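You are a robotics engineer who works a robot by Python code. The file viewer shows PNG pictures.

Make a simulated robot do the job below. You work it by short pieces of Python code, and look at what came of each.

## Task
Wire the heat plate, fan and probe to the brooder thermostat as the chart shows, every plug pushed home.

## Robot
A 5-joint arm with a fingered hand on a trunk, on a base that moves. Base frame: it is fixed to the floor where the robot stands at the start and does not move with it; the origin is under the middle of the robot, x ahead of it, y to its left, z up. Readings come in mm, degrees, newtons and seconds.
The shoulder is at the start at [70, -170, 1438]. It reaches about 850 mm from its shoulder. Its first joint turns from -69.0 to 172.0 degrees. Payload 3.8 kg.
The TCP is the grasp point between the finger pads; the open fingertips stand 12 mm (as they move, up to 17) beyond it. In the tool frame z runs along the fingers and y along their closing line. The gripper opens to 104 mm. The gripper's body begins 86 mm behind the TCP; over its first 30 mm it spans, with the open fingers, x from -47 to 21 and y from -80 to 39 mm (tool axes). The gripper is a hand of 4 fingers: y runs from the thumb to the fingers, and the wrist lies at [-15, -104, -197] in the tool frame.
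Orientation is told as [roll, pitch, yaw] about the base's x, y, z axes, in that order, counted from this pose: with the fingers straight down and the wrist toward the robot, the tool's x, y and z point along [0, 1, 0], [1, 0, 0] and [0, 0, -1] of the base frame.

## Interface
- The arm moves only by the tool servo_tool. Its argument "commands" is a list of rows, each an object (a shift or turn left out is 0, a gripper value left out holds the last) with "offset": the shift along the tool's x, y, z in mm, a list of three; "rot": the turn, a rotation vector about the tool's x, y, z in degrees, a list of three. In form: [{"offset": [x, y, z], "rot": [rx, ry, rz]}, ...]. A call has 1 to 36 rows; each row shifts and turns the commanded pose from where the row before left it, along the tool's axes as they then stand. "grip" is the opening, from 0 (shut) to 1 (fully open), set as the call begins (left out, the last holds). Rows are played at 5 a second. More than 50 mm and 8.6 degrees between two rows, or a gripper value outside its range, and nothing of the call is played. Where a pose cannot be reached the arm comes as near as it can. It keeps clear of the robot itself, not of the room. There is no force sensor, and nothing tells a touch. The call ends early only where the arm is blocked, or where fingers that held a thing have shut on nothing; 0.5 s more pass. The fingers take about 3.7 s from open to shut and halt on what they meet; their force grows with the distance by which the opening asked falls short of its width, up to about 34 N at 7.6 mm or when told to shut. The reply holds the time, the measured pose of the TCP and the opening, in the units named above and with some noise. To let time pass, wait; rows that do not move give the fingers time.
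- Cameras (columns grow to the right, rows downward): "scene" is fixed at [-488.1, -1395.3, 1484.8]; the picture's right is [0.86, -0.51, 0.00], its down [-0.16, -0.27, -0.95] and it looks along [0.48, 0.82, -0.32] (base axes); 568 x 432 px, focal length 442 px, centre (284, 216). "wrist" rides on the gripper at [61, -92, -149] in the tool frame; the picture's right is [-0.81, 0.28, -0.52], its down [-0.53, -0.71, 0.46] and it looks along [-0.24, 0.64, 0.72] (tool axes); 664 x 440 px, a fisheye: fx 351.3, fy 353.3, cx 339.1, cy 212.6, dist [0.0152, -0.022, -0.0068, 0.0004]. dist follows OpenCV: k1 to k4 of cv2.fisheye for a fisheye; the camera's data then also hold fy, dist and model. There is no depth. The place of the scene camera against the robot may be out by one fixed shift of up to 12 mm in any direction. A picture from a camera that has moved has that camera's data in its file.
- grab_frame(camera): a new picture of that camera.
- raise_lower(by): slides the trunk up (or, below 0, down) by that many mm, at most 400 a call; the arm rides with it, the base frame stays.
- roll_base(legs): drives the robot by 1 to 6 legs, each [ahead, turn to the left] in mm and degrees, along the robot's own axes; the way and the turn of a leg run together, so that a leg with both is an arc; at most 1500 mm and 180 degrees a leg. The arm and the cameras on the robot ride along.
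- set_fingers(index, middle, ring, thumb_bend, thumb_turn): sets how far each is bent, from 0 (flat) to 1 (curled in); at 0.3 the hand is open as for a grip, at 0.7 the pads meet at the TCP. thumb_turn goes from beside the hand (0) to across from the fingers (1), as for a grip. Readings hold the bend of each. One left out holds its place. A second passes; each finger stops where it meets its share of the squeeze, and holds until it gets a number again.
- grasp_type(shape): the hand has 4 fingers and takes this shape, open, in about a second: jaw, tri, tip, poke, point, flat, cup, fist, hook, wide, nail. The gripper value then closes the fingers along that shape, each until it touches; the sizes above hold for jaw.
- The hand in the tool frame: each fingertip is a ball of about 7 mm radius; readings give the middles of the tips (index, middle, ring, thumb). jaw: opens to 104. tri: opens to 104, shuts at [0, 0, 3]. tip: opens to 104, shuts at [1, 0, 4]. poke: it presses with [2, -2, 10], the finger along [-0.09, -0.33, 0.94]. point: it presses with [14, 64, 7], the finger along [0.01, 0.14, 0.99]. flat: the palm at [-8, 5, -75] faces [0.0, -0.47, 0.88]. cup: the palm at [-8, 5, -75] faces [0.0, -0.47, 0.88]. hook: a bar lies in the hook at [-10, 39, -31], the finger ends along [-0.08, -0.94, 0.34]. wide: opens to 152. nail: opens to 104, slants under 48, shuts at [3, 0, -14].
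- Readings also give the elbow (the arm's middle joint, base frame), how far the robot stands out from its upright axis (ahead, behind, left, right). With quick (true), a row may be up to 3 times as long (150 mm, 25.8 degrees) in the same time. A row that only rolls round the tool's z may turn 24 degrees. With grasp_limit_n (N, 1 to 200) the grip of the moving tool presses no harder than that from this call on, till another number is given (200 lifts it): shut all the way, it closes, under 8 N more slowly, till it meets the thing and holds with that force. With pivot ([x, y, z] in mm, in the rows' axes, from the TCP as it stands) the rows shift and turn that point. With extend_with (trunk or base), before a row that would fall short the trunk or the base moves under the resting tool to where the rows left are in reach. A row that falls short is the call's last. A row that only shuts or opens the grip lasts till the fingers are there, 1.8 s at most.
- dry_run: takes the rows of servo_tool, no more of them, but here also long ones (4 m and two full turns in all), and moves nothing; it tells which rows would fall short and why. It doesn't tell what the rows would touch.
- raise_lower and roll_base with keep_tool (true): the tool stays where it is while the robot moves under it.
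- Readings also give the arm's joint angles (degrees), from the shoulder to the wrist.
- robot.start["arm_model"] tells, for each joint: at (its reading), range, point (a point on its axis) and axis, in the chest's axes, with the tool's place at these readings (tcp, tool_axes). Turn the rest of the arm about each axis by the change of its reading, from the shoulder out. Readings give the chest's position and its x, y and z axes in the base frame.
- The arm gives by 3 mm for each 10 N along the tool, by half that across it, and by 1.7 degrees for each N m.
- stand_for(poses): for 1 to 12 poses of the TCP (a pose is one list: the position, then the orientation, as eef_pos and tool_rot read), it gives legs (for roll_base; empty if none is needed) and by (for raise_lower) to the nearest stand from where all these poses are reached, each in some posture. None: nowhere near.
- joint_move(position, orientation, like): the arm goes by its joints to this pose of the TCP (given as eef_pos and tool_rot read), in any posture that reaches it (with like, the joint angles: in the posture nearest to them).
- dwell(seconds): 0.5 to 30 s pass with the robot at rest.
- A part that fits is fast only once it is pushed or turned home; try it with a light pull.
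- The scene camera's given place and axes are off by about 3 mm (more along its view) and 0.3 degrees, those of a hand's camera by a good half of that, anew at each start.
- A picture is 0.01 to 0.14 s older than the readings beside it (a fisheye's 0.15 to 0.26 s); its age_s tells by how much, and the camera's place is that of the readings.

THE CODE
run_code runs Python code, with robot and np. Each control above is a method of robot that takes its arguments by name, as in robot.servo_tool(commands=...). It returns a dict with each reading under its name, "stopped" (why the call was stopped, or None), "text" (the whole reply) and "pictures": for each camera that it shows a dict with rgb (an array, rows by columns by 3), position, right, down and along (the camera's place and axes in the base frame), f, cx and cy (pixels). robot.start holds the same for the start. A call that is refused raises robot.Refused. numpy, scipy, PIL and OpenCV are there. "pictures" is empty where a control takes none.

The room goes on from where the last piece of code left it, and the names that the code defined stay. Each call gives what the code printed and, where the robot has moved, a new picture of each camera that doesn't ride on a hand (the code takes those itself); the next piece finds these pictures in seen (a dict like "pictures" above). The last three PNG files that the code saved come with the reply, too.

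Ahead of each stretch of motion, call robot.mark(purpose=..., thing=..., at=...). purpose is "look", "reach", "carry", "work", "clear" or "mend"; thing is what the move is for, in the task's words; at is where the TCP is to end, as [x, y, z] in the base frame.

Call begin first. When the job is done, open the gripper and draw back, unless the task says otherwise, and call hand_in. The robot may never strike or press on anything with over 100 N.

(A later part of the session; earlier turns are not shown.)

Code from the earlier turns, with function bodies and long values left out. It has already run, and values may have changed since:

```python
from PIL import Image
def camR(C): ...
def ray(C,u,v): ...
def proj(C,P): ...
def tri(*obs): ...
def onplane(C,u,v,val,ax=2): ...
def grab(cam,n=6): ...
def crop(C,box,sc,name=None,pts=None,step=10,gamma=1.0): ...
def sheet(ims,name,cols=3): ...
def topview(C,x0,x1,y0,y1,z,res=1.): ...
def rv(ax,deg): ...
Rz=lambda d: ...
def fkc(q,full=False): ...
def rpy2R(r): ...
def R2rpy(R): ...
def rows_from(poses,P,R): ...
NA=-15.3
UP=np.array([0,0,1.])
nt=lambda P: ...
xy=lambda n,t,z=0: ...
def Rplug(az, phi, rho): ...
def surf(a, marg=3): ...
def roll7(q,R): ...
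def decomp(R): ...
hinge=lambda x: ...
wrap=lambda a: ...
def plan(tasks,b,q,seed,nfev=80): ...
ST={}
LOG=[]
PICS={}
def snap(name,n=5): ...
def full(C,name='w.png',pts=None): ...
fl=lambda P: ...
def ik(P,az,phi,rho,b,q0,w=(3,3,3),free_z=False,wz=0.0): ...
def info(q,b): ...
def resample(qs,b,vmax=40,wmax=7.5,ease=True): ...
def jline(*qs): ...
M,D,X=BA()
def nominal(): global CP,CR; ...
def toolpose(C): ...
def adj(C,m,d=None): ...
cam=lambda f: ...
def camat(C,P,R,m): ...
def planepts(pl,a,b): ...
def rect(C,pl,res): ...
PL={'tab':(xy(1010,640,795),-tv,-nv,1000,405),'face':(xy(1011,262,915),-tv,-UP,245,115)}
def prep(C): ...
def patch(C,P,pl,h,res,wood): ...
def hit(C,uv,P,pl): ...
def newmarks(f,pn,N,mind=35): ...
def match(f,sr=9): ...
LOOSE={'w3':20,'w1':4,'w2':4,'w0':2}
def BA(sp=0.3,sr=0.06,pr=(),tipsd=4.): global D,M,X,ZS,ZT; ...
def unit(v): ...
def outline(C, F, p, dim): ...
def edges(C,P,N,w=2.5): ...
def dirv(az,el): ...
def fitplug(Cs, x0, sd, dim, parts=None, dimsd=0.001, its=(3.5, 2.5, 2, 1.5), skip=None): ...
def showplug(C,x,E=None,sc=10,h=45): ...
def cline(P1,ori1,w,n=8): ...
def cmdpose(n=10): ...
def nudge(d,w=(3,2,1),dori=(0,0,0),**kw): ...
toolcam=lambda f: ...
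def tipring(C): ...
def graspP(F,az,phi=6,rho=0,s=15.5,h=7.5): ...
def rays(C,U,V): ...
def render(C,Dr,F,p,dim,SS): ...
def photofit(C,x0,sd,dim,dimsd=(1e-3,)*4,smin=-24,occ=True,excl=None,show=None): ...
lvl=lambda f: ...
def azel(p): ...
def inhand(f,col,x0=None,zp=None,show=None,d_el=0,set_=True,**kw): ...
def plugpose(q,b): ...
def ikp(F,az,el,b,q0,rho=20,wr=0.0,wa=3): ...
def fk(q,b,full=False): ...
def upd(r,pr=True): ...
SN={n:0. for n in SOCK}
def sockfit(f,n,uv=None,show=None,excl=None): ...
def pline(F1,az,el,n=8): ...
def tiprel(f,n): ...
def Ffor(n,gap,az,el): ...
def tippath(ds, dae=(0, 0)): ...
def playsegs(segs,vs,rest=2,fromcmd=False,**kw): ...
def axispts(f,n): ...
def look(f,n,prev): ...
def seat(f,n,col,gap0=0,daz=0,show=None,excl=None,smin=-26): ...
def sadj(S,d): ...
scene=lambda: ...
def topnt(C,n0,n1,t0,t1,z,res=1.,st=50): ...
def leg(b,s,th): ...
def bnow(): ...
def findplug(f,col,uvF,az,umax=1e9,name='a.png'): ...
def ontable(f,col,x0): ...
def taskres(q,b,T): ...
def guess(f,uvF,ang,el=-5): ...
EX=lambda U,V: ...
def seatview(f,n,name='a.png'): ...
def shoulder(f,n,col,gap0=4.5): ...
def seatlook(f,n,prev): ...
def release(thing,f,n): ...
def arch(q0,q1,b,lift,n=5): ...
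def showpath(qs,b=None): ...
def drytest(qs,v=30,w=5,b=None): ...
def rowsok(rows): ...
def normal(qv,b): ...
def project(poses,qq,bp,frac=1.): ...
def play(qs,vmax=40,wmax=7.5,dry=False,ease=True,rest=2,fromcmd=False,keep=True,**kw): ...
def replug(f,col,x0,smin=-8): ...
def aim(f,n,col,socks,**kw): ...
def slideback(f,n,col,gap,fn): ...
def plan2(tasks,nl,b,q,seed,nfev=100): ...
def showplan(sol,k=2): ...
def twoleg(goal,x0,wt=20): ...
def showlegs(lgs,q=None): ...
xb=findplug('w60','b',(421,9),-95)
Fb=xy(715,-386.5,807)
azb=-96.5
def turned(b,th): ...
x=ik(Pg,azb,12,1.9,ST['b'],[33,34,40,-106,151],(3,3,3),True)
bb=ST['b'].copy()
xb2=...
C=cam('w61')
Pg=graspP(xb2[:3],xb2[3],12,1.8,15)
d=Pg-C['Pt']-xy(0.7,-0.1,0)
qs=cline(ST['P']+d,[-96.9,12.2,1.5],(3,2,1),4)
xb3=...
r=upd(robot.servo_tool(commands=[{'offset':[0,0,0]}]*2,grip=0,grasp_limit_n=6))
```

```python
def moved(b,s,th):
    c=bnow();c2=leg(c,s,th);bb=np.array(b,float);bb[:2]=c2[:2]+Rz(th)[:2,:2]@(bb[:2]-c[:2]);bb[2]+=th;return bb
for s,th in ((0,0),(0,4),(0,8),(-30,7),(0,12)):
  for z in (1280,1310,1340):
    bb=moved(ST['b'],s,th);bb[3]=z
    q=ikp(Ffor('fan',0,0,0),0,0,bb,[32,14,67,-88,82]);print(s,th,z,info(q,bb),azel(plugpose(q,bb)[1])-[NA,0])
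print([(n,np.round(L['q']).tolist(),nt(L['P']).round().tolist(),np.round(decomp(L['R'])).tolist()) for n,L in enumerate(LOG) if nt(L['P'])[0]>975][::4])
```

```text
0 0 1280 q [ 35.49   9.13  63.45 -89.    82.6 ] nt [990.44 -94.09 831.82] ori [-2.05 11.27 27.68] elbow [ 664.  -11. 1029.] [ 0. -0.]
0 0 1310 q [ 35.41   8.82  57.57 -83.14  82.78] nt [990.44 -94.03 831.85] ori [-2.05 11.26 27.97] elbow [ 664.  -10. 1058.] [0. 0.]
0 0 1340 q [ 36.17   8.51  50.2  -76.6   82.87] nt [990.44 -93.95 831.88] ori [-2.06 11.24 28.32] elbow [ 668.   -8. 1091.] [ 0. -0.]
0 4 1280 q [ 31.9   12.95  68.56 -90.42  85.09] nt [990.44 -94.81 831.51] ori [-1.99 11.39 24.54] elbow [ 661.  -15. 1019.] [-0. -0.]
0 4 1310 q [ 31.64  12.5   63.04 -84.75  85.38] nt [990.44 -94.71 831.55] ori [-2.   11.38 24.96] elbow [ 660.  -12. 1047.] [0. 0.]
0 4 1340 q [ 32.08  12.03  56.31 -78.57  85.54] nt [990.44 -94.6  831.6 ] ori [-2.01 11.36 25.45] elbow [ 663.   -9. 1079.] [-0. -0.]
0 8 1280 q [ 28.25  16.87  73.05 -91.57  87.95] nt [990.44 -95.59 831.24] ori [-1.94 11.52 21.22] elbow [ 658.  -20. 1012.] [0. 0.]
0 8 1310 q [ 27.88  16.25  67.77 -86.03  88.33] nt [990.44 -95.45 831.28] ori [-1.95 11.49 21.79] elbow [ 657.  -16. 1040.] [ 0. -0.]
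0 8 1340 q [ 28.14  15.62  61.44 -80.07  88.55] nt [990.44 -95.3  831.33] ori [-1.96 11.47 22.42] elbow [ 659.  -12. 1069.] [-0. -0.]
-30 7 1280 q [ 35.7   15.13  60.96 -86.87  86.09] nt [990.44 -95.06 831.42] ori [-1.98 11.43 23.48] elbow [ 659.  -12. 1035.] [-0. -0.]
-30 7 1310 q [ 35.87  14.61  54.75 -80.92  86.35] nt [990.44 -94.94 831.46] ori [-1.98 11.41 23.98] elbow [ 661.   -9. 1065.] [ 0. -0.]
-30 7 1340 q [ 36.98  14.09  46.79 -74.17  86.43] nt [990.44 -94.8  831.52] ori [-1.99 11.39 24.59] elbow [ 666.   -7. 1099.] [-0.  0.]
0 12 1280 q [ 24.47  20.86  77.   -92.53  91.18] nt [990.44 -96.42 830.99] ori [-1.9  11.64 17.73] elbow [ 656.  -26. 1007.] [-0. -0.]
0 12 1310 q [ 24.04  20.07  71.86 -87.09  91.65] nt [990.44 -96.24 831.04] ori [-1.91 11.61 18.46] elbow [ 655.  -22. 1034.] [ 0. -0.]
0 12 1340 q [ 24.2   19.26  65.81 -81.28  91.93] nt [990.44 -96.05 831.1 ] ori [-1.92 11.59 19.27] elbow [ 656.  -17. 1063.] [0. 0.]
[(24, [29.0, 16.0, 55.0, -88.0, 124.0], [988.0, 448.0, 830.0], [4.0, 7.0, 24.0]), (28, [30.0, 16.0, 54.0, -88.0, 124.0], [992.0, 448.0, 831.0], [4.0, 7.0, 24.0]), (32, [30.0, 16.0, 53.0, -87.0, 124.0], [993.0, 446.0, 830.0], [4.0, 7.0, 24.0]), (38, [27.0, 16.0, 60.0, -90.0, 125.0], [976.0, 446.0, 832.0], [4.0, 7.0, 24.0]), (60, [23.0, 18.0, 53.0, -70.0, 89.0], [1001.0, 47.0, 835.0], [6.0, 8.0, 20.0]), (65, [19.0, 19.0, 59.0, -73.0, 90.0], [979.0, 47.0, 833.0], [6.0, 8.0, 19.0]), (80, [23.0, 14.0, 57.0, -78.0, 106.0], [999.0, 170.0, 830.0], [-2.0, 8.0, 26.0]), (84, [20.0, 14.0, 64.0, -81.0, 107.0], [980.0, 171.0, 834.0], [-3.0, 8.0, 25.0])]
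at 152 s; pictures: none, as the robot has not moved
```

```python
print({k:(nt(v[0]).round(),v[3:]) for k,v in PL.items()})
CAMT=np.array([61,-92,-149.])
print('at OUT3',nt(LOG[60]['P']+LOG[60]['R']@CAMT))
for s,th,z in ((0,0,1285),(0,8,1300),(0,10,1310)):
    bb=moved(ST['b'],s,th);bb[3]=z
    q=ikp(Ffor('fan',-5,0,0),0,0,bb,[32,14,67,-88,82]);P,R=fk(q,bb);print(th,'cam',nt(P+R@CAMT))
print('thermostat top corner',nt(hit(cam('w59'),(107,389),X['o1'],(X['o1'],dirv(NA+90,0),UP))))
bb=moved(ST['b'],0,9);bb[3]=1305;print('after turn',info(ST['q'],bb))
q1=ikp(Ffor('fan',45,0,0)+[0,0,5],0,0,bb,[32,14,67,-88,82]);showpath(jline(ST['q'],q1),bb)
```

```text
{'tab': (array([1010.,  640.,  800.]), (1300, 405)), 'face': (array([1011.,  262.,  915.]), (245, 115)), 'chart': (array([1179.,  200., 1130.]), (320, 205))}
at OUT3 [1036.31   85.08 1012.98]
0 cam [1026.42  -87.95 1014.57]
8 cam [1026.42  -69.98 1012.34]
10 cam [1026.42  -65.77 1011.53]
thermostat top corner [1014.11  255.85  932.71]
after turn q [  37.2   35.9   40.2 -109.9  150.2] nt [ 811.57 -321.22  863.48] ori [-88.18  12.13   1.78] elbow [ 669. -116. 1108.]
   q [  37.2   35.9   40.2 -109.9  150.2] nt [ 811.57 -321.22  863.48] ori [-88.18  12.13   1.78] elbow [ 669. -116. 1108.]
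   q [  34.27   33.32   46.9  -107.23  141.09] nt [ 843.53 -296.44  850.59] ori [-75.08   9.     4.97] elbow [ 664. -104. 1091.]
   q [  30.85   30.32   54.73 -104.11  130.45] nt [ 876.39 -260.9   838.96] ori [-59.76   6.68   8.9 ] elbow [ 656.  -88. 1072.]
   q [  27.92   27.74   61.43 -101.43  121.34] nt [ 900.03 -226.    832.32] ori [-46.55   5.95  12.18] elbow [ 648.  -75. 1057.]
   q [ 24.51  24.74  69.25 -98.31 110.7 ] nt [ 921.79 -181.78  828.9 ] ori [-30.97   6.61  15.49] elbow [ 637.  -58. 1040.]
   q [ 21.58  22.16  75.96 -95.64 101.59] nt [ 935.36 -142.34  829.96] ori [-17.52   8.4   17.49] elbow [ 626.  -44. 1027.]
   q [ 18.16  19.16  83.78 -92.52  90.96] nt [945.44 -96.26 836.04] ori [-1.91 11.62 18.39] elbow [ 611.  -27. 1013.]
at 152 s; pictures: none, as the robot has not moved
```

```python
box=np.array([xy(n_,t_,z_) for n_ in (1025,1055) for t_ in (-140,-60) for z_ in (880,900,920,940,960,980)])
ims=[]
for f in PICS:
    C=cam(f);v=xy(1030,-100,960)-C['position'];u=proj(C,xy(1030,-100,960))
    if v@C['along']>0 and 20<u[0]<644 and 20<u[1]<420: print(f,u.round(),round(np.linalg.norm(v)),nt(C['position']).round());ims.append((f,u))
S=scene();u=proj(S,xy(1030,-100,900));u2=proj(S,ST['P']+ST['R']@CAMT)
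sheet([crop(S,(u[0]-30,u[1]-35,u[0]+30,u[1]+35),10,pts=proj(S,box),gamma=.6),crop(S,(u2[0]-35,u2[1]-30,u2[0]+25,u2[1]+40),10,pts=u2,gamma=.6)],'a.png')
sheet([crop(cam(f),(u[0]-50,u[1]-50,u[0]+50,u[1]+50),5,pts=proj(cam(f),box),gamma=.6) for f,u in ims[:6]],'b.png')
```

```text
w0 [416. 101.] 722 [ 375. -103. 1263.]
w3 [576. 161.] 541 [ 604.  223. 1043.]
w4 [578. 154.] 544 [ 602.  226. 1040.]
w5 [626.  99.] 522 [614. 214. 966.]
w6 [627.  99.] 524 [612. 217. 967.]
w7 [580. 142.] 540 [ 612.  234. 1030.]
w8 [579. 141.] 540 [ 611.  234. 1031.]
w9 [615.  62.] 525 [624. 234. 948.]
w10 [616.  62.] 526 [624. 234. 948.]
w11 [617.  62.] 526 [624. 235. 947.]
w12 [588.  88.] 534 [617. 238. 984.]
w13 [588.  87.] 533 [618. 237. 983.]
at 152 s; pictures: a.png, b.png
```

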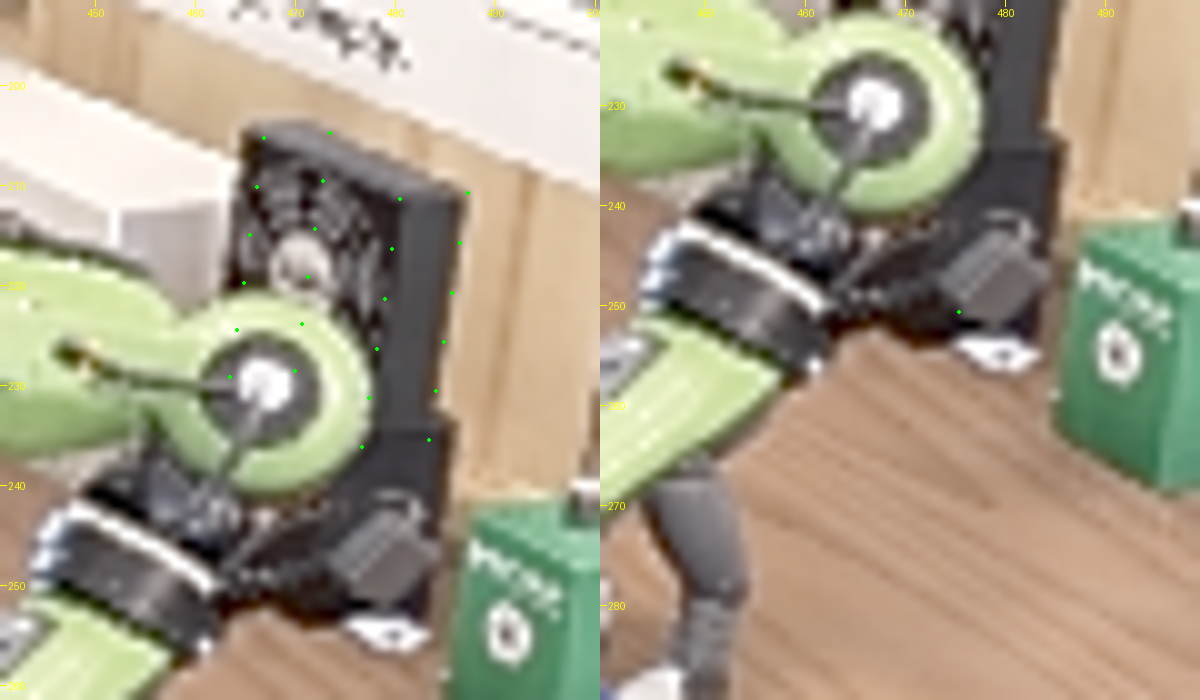

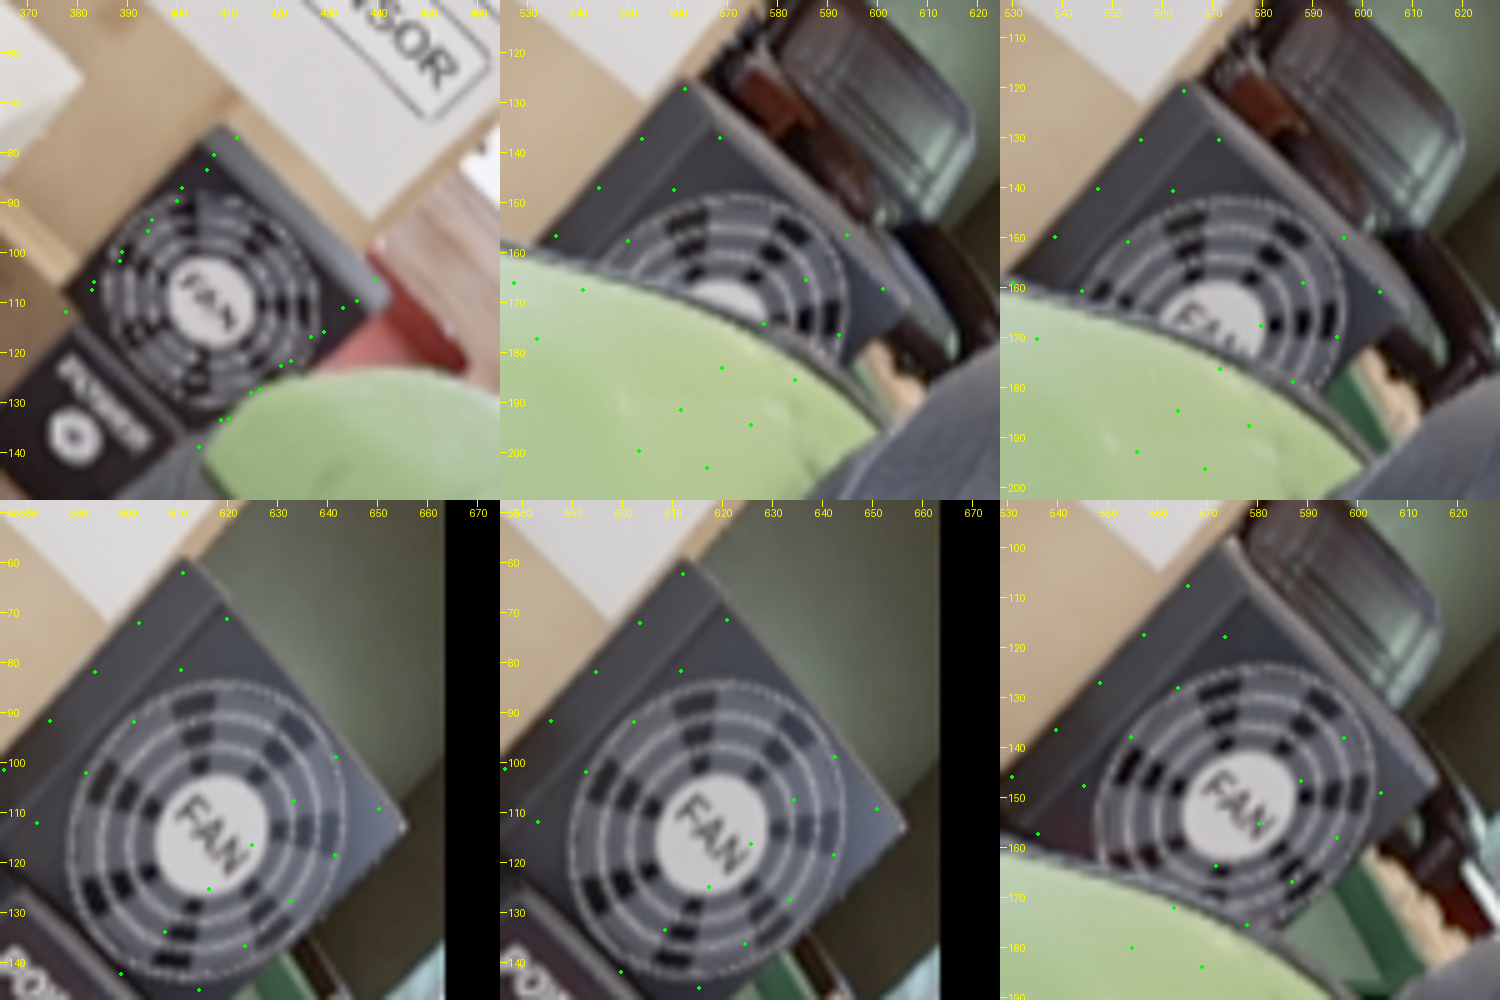

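```python
robot.mark(purpose='carry',thing='blue lead, right plug to the fan',at=fl(xy(990,-96,831)))
r=upd(robot.raise_lower(by=71.0))
assert r['gripper_width']>8
r=upd(robot.roll_base(legs=[[0,9]]))
assert r['gripper_width']>8
q1=ikp(Ffor('fan',45,0,0)+[0,0,5],0,0,ST['b'],[20,19,84,-92,91]);qs=arch(ST['q'],q1,ST['b'],5);showpath(qs)
r=play(qs,vmax=30,wmax=6.5,fromcmd=True,keep=False,grip=0,grasp_limit_n=8)
snap('w64');LOOSE['w64']=2;print(match('w64'));BA();full(cam('w64'),pts=proj(cam('w64'),X['fan']))
S=scene();crop(S,(250,100,568,400),3,'s.png',step=50)
```

```text
t 153.5 stop: None | nt [ 716.01 -373.4   861.2 ] az,phi,rho [-97.2  12.1   1.9] w 10.3 q [  37.2   35.8   40.1 -109.8  150.3] base [ 417.07  262.66 1304.2 ] -10.79 [ 0.02 -0.78] | err [ 0.48 -1.4   0.06] [-0.08 -0.12  0.01]
t 154.8 stop: None | nt [ 812.09 -320.26  861.8 ] az,phi,rho [-88.1  12.1   1.8] w 9.9 q [  37.2   35.8   40.1 -109.7  150.3] base [ 417.48  259.66 1304.3 ] -1.62 [ 0.03 -0.81] | err [-1.44 -0.13  0.51] [ 0.03  0.07 -0.1 ]
   q [  37.2   35.8   40.1 -109.7  150.3] nt [ 812.09 -320.26  861.8 ] ori [-88.    12.11   1.87] elbow [ 668. -116. 1107.]
   q [  35.04   33.74   47.61 -107.63  140.74] nt [ 849.88 -299.33  860.06] ori [-74.7    9.49   5.78] elbow [ 665. -106. 1094.]
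   q [  32.43   31.28   55.4  -105.13  130.75] nt [ 884.9  -269.12  857.6 ] ori [-60.3    8.08   9.66] elbow [ 660.  -93. 1079.]
   q [  29.44   28.55   63.   -102.3   120.81] nt [ 913.1 -231.7  854. ] ori [-45.6    7.87  13.03] elbow [ 652.  -79. 1063.]
   q [ 26.06  25.6   70.3  -99.21 110.91] nt [ 932.97 -188.84  849.06] ori [-30.8    8.59  15.67] elbow [ 642.  -63. 1046.]
   q [ 22.34  22.46  77.19 -95.93 101.01] nt [ 943.72 -142.85  842.92] ori [-16.14   9.95  17.49] elbow [ 628.  -46. 1029.]
   q [ 18.32  19.21  83.61 -92.55  91.04] nt [945.44 -96.25 836.04] ori [-1.91 11.62 18.42] elbow [ 611.  -27. 1013.]
t 158.5 stop: None | nt [943.78 -98.66 838.  ] az,phi,rho [-2.1 11.6 18.1] w 9.0 q [ 18.   19.6  84.4 -93.   91.2] base [ 417.85  260.18 1304.3 ] -1.67 [ 0.01 -0.8 ] | err [-0.73  0.24 -0.06] [0.1  0.02 0.03]
  rows 17 miss nt [-1.65 -2.4   1.96] []
8
chi2 416 dof 1099 mount [-1.17 -0.34 -0.4  -0.02  0.11 -0.09] ZT,ZS [799.99 844.95] sd [0.24 0.24 0.84 0.04 0.03 0.03 0.84 0.86] tips [ 0.24 -0.78] last D [-0.71 -0.61 -0.46 -0.05  0.03 -0.01]
at 159 s; pictures: scene, w.png, s.png
```

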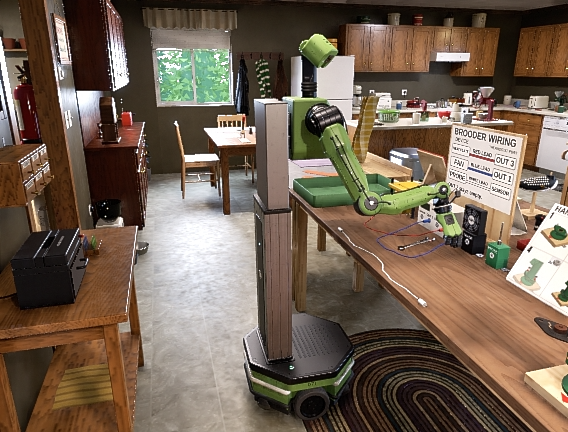

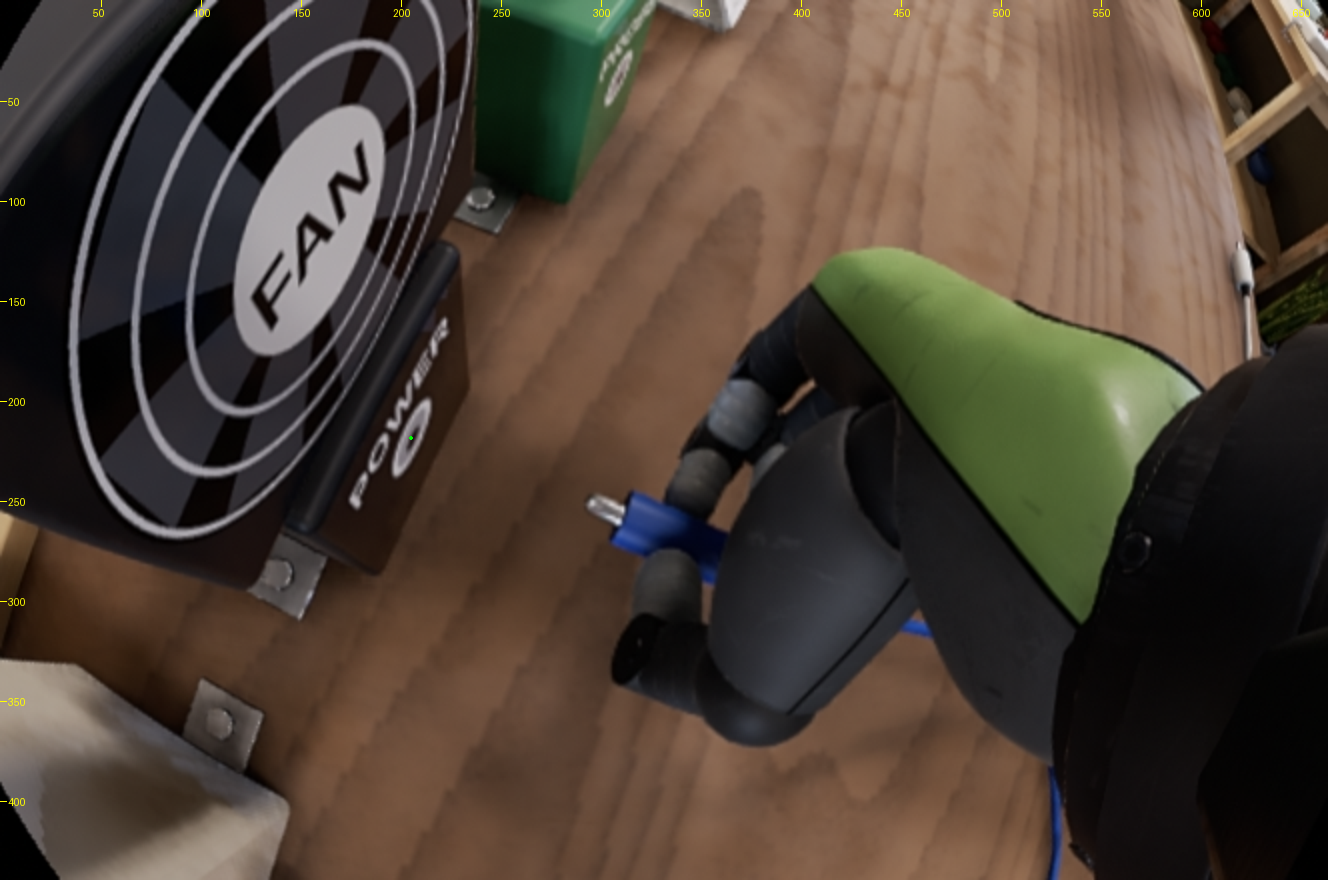

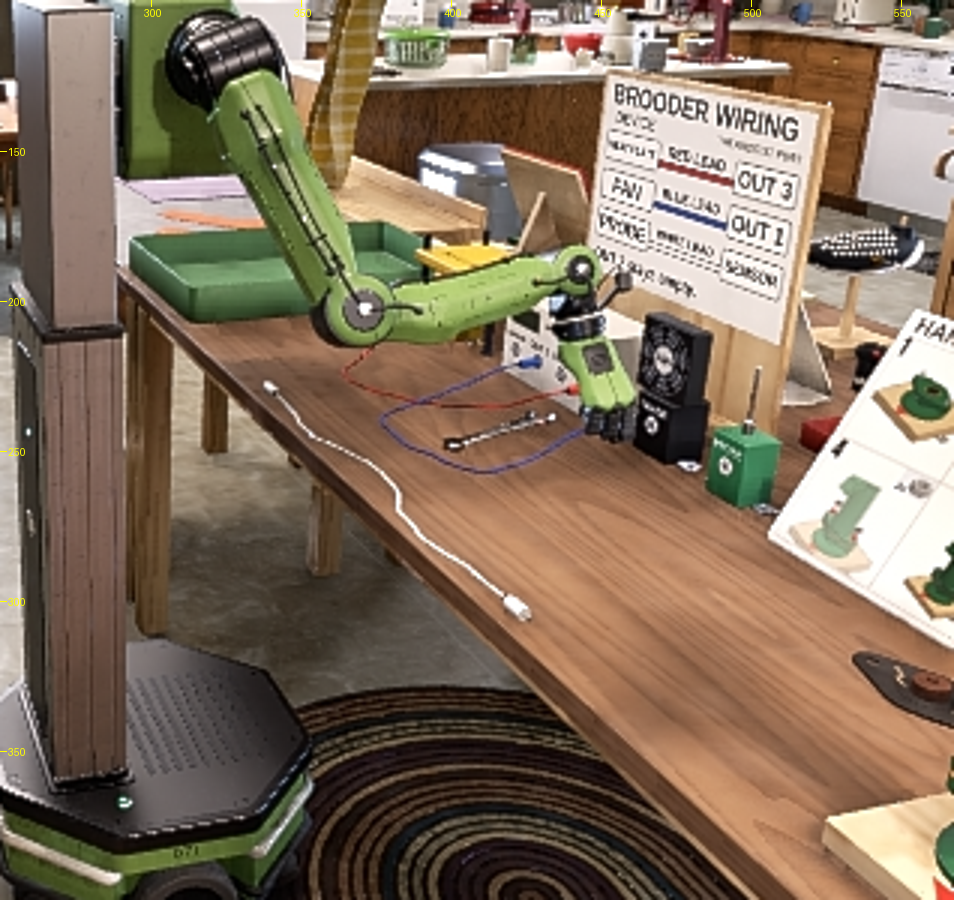

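```python
sh=[];print(sockfit('w64','fan',None,sh),sockfit('w64','probe',None,sh));BA(pr=['fan','probe']);newmarks('w64','tab',14,25)
inhand('w64','b',show=sh);e,ae=tiprel('w64','fan');print(ST['r']['fingertips'],SN)
sheet([crop(cam('w64'),(270,200,400,330),6,gamma=.7)]+sh,'a.png',2)
```

```text
('w64', 'fan', array([-0.22, -0.97]), np.float64(9.1)) ('w64', 'probe', array([0.47, 0.13]), np.float64(6.6))
chi2 418 dof 1103 mount [-1.16 -0.35 -0.43 -0.02  0.11 -0.09] ZT,ZS [800.01 844.96] sd [0.23 0.24 0.84 0.04 0.03 0.03 0.84 0.85] tips [ 0.23 -0.77] last D [-0.66 -0.57 -0.3  -0.08  0.03 -0.01]
  fan [1014.92  -99.91  844.88] [[0.0, -0.0], [-0.0, -0.0], [0.1, 0.0], [0.0, 0.1], [-0.0, -0.0], [0.0, -0.0], [-0.0, 0.0]]
  probe [1015.49 -239.84  844.84] [[-0.0, -0.0], [-0.0, 0.0], [0.0, -0.0]]
w64 F [18.24  2.88 11.21] az,el [ 1.91 -9.92] pinch [ 2.8   2.36 13.91] tip [27.49  3.19  9.59] rms 3.35
tip rel socket (n,t,z) [-46.32  -1.61   7.78] az,el [-0.83  2.19]
[[3.7, 10.6, -13.4], [-7.3, -3.3, -53.5], [-25.4, -5.7, -60.8], [2.9, -14.3, -15.4]] {'sens': 0.3, 'o1': 0.3, 'o2': 0.0, 'o3': 0.3, 'fan': 0.0, 'heat': 0.5, 'probe': 0.0}
at 159 s; pictures: none, as the robot has not moved
```

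```python
import os;print(os.getcwd(),Image.open('a.png').size)
sheet([crop(cam('w64'),(270,200,400,330),6,gamma=.7)]+sh[2:],'b.png',1)
```

```text
/workdir/runs/start0 (2850, 1560)
at 159 s; pictures: b.png
```

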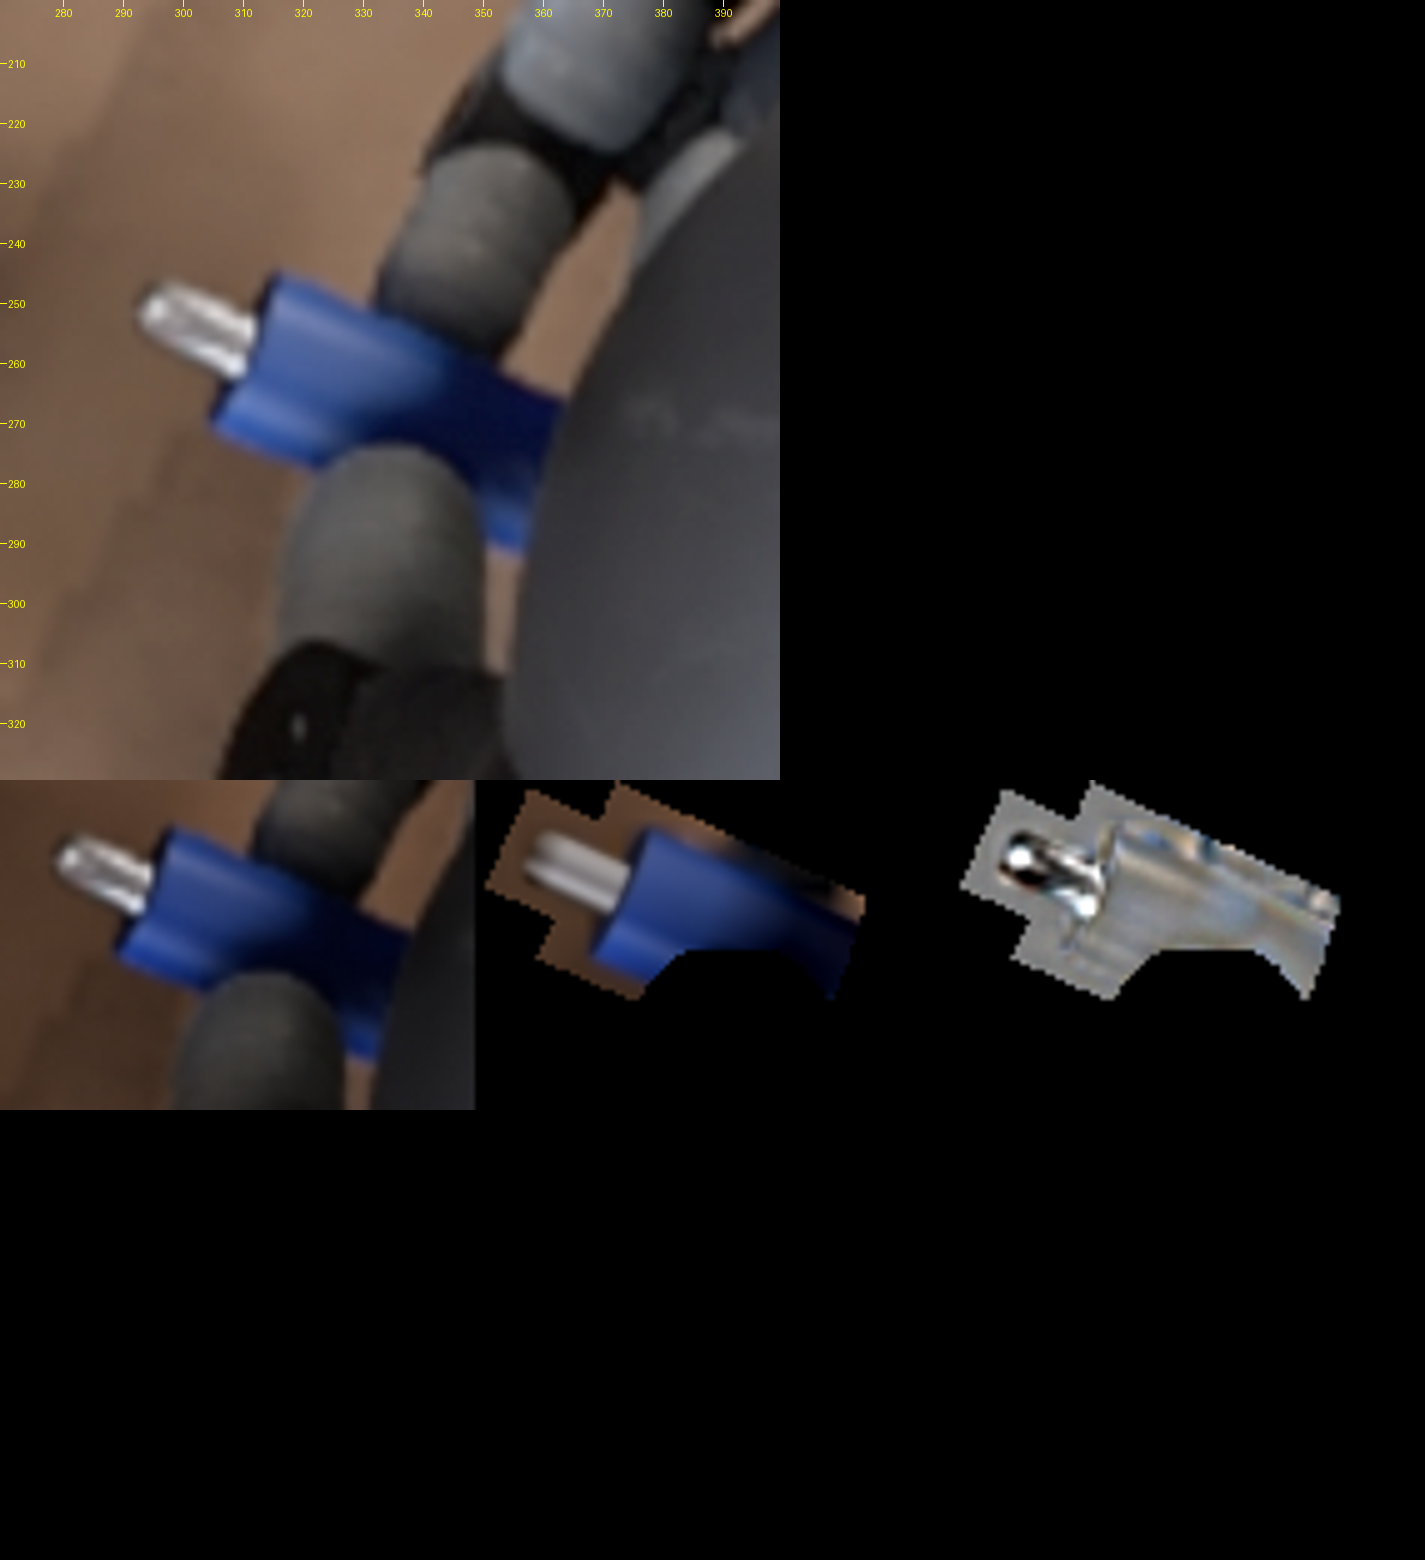

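```python
r=playsegs(tippath([(-12-e[0],-e[1],-e[2])],(-ae[0],-ae[1]*.8)),[12])
e,ae=aim('w65','fan','b',[]);full(cam('w65'))
```

```text
t 159.8 stop: None | nt [977.48 -96.39 829.7 ] az,phi,rho [-1.6  9.6 20.2] w 9.0 q [ 25.3  17.8  72.3 -89.5  87.9] base [ 417.85  260.18 1304.4 ] -1.67 [ 0.01 -0.8 ] | err [ 0.56 -0.67  0.65] [-0.02  0.06 -0.05]
  rows 6 miss nt [-0.14  0.45 -1.38] tips [3.7, 10.6, -13.4] [2.9, -14.3, -15.4]
2
chi2 422 dof 1107 mount [-1.2  -0.35 -0.46 -0.02  0.11 -0.09] ZT,ZS [800.05 845.  ] sd [0.23 0.23 0.84 0.04 0.03 0.03 0.83 0.85] tips [ 0.15 -0.76] last D [-0.6   0.3  -0.15  0.03 -0.01 -0.08]
  fan [1014.95  -99.9   844.93] [[0.0, -0.0], [-0.0, -0.1], [0.1, 0.0], [0.0, 0.1], [-0.0, -0.0], [0.0, -0.0], [-0.0, 0.0]]
w65 F [18.23  2.87 11.16] az,el [  1.52 -10.12] pinch [ 2.8   2.46 13.91] tip [27.48  3.12  9.51] rms 3.94
lag [ 3.15  1.16 -0.58]
tip rel socket (n,t,z) [-13.4    1.31  -0.8 ] az,el [-0.05  0.03]
at 160 s; pictures: scene, a.png, w.png
```

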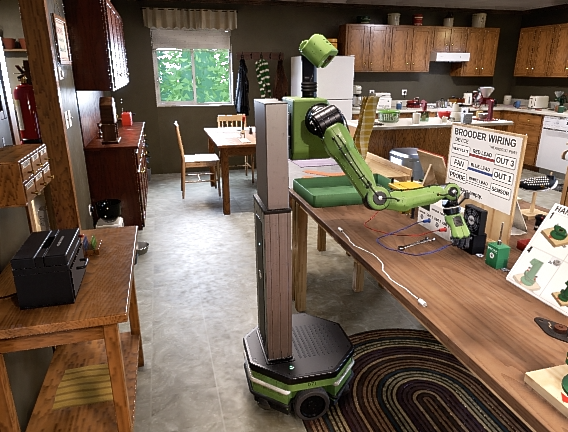

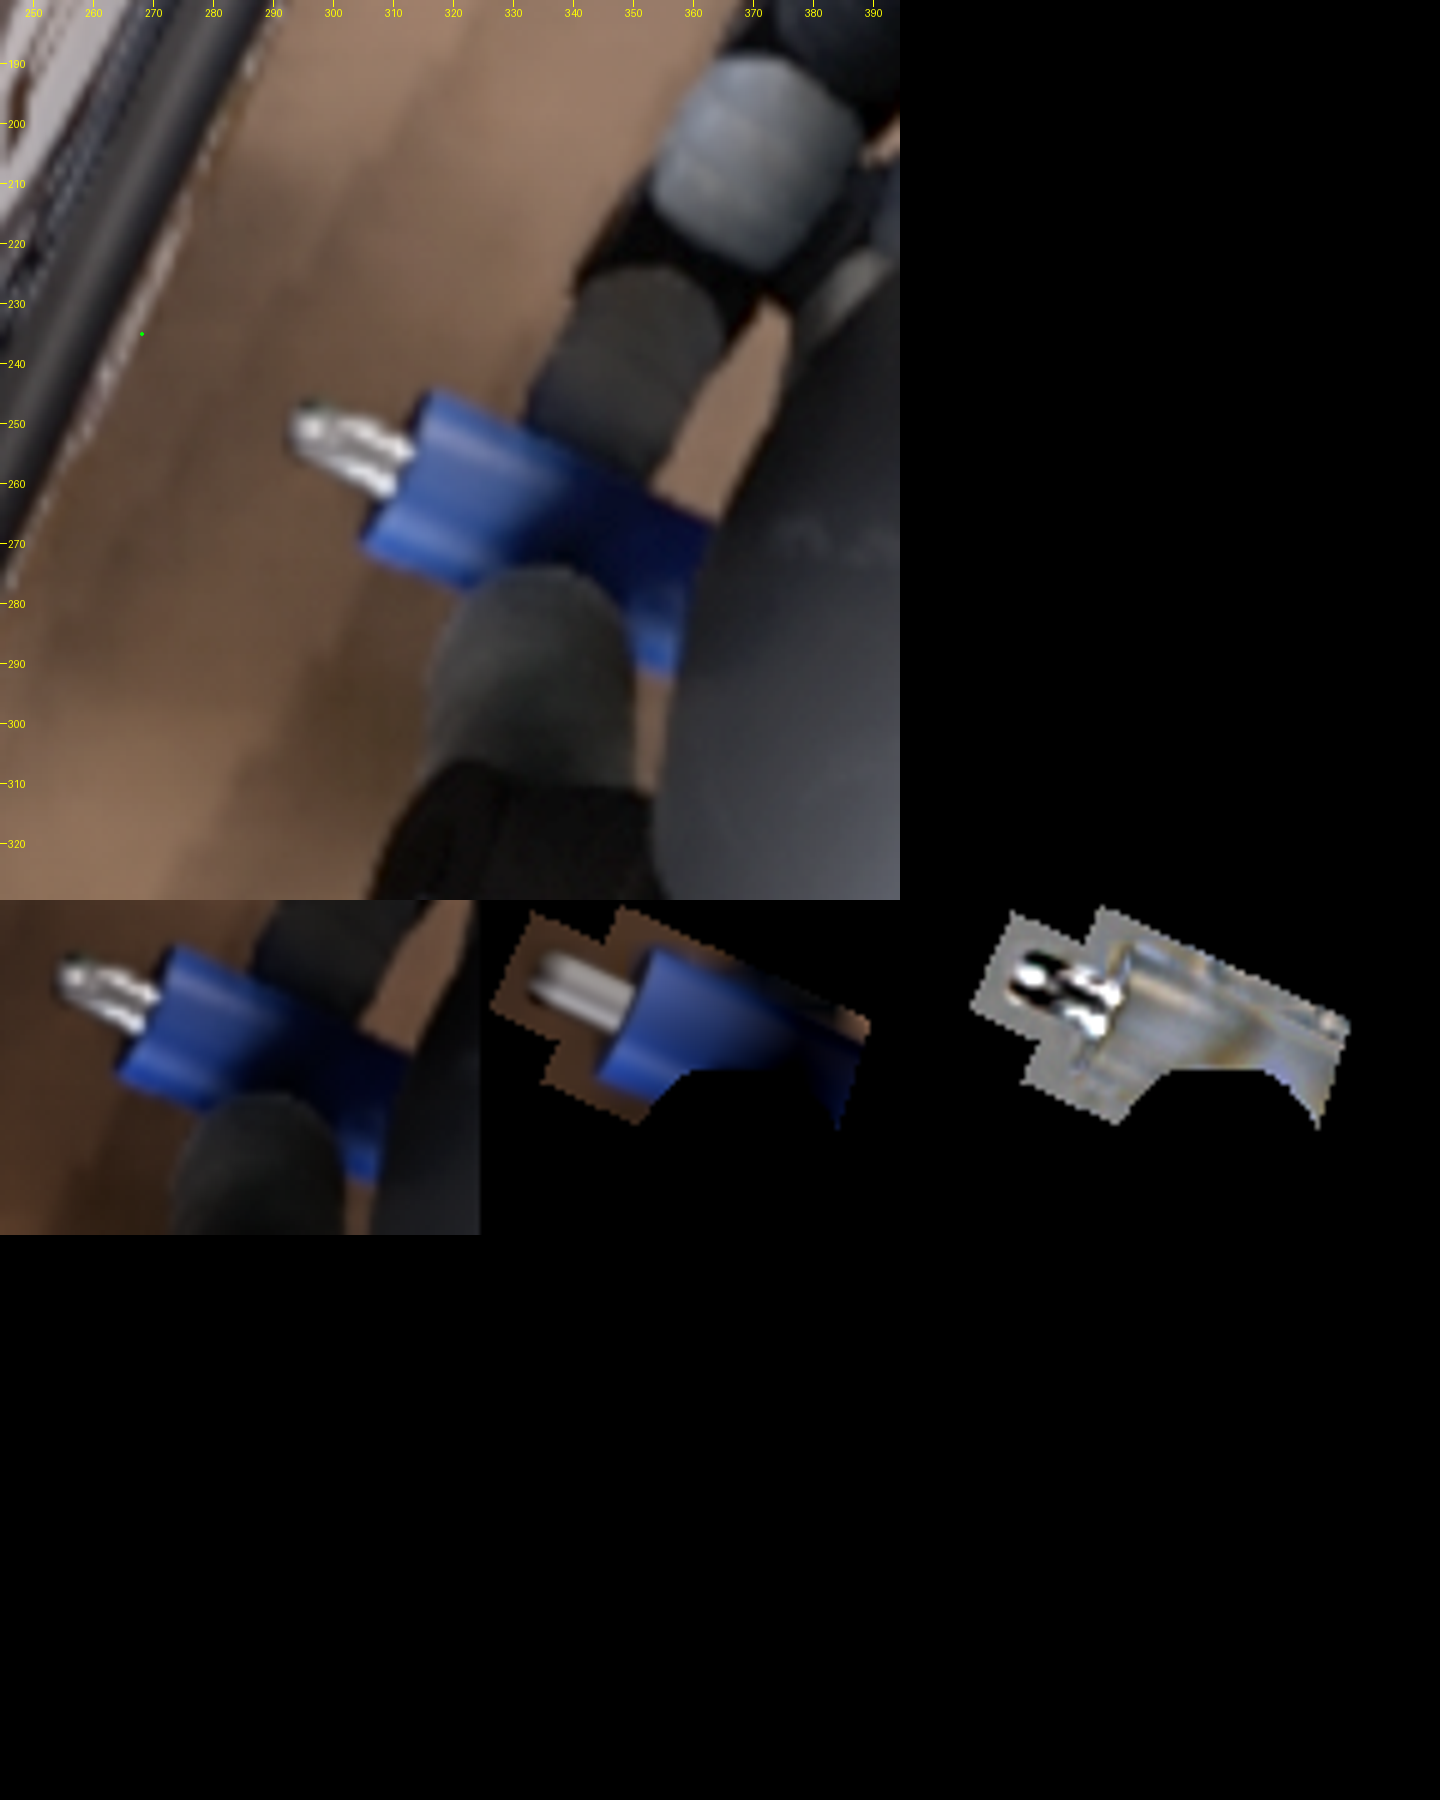

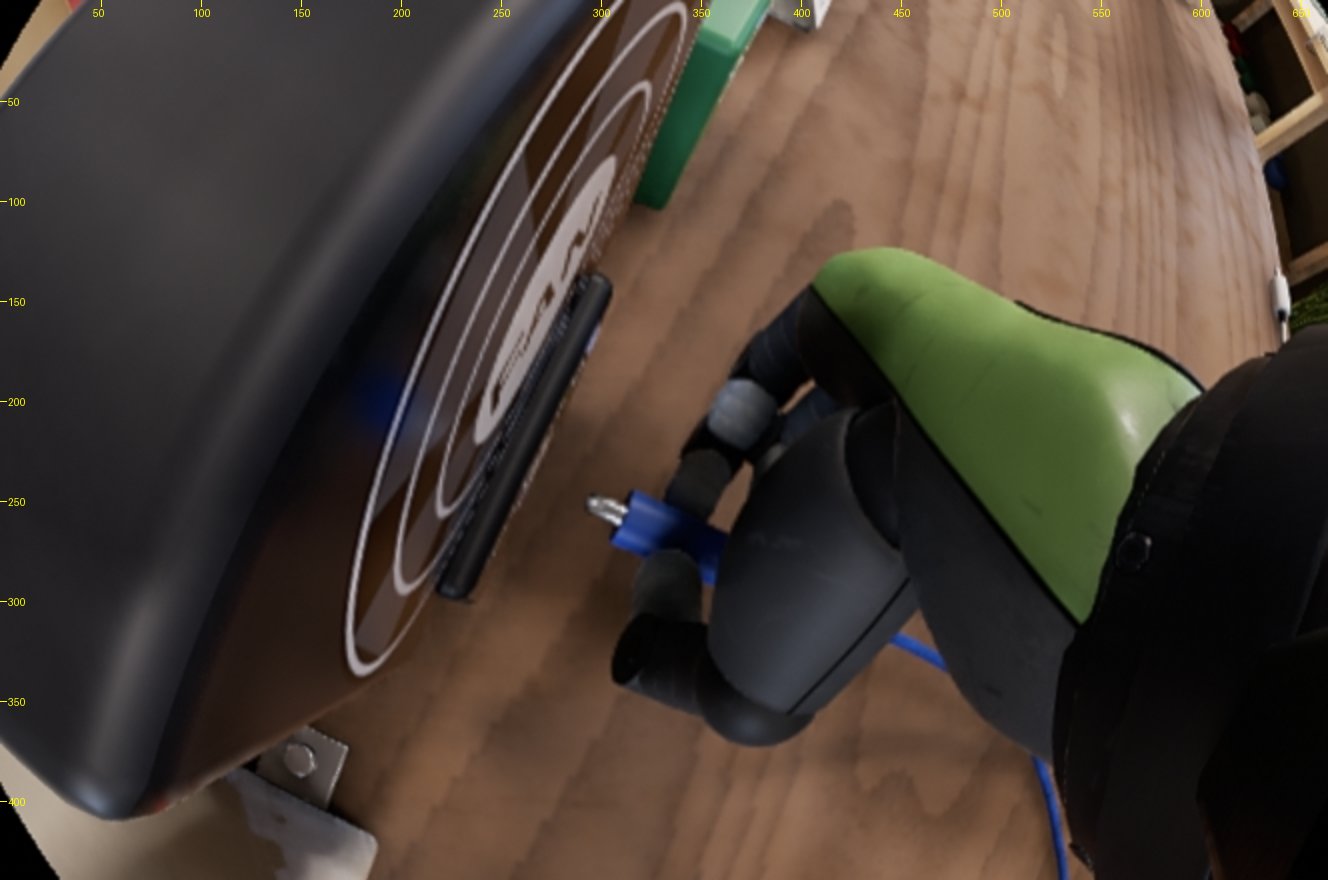

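```python
newmarks('w65','tab',14,20)
robot.mark(purpose='work',thing='blue plug into the fan',at=fl(ST['P']+xy(22,-1,1)))
r=playsegs(tippath([(9,-1.0,0.9),(15.5,-1.0,1.1),(23.5,-0.8,2.2)]),[4,2,2.2])
look('w66','fan','w65');full(cam('w66'))
S=scene();u=proj(S,X['fan']);crop(S,(u[0]-40,u[1]-60,u[0]+30,u[1]+25),10,'s.png',gamma=.7)
```

```text
t 162.5 stop: None | nt [997.22 -96.17 831.5 ] az,phi,rho [-2.   9.5 21.5] w 8.2 q [ 30.2  17.1  65.  -87.4  87.2] base [ 416.78  259.58 1303.7 ] -1.69 [ 0.01 -0.85] | err [-0.42  0.98  0.4 ] [-0.02 -0.06 -0.03]
  rows 13 miss nt [-3.76  0.72 -0.46] tips [3.6, 10.1, -14.5] [2.8, -12.9, -15.1]
0
chi2 422 dof 1107 mount [-1.2  -0.35 -0.46 -0.02  0.11 -0.09] ZT,ZS [800.05 845.  ] sd [0.23 0.23 0.84 0.04 0.03 0.03 0.83 0.85] tips [ 0.15 -0.76] last D [0. 0. 0. 0. 0. 0.]
  fan [1014.95  -99.9   844.93] [[0.0, -0.0], [-0.0, -0.1], [0.1, 0.0], [0.0, 0.1], [-0.0, -0.0], [0.0, -0.0], [-0.0, 0.0]]
tip rel socket (n,t,z) [8.44 0.22 1.17] az,el [-0.39 -0.04]
lag [ 4.41  1.52 -0.34]
at 163 s; pictures: scene, a.png, w.png, s.png
```

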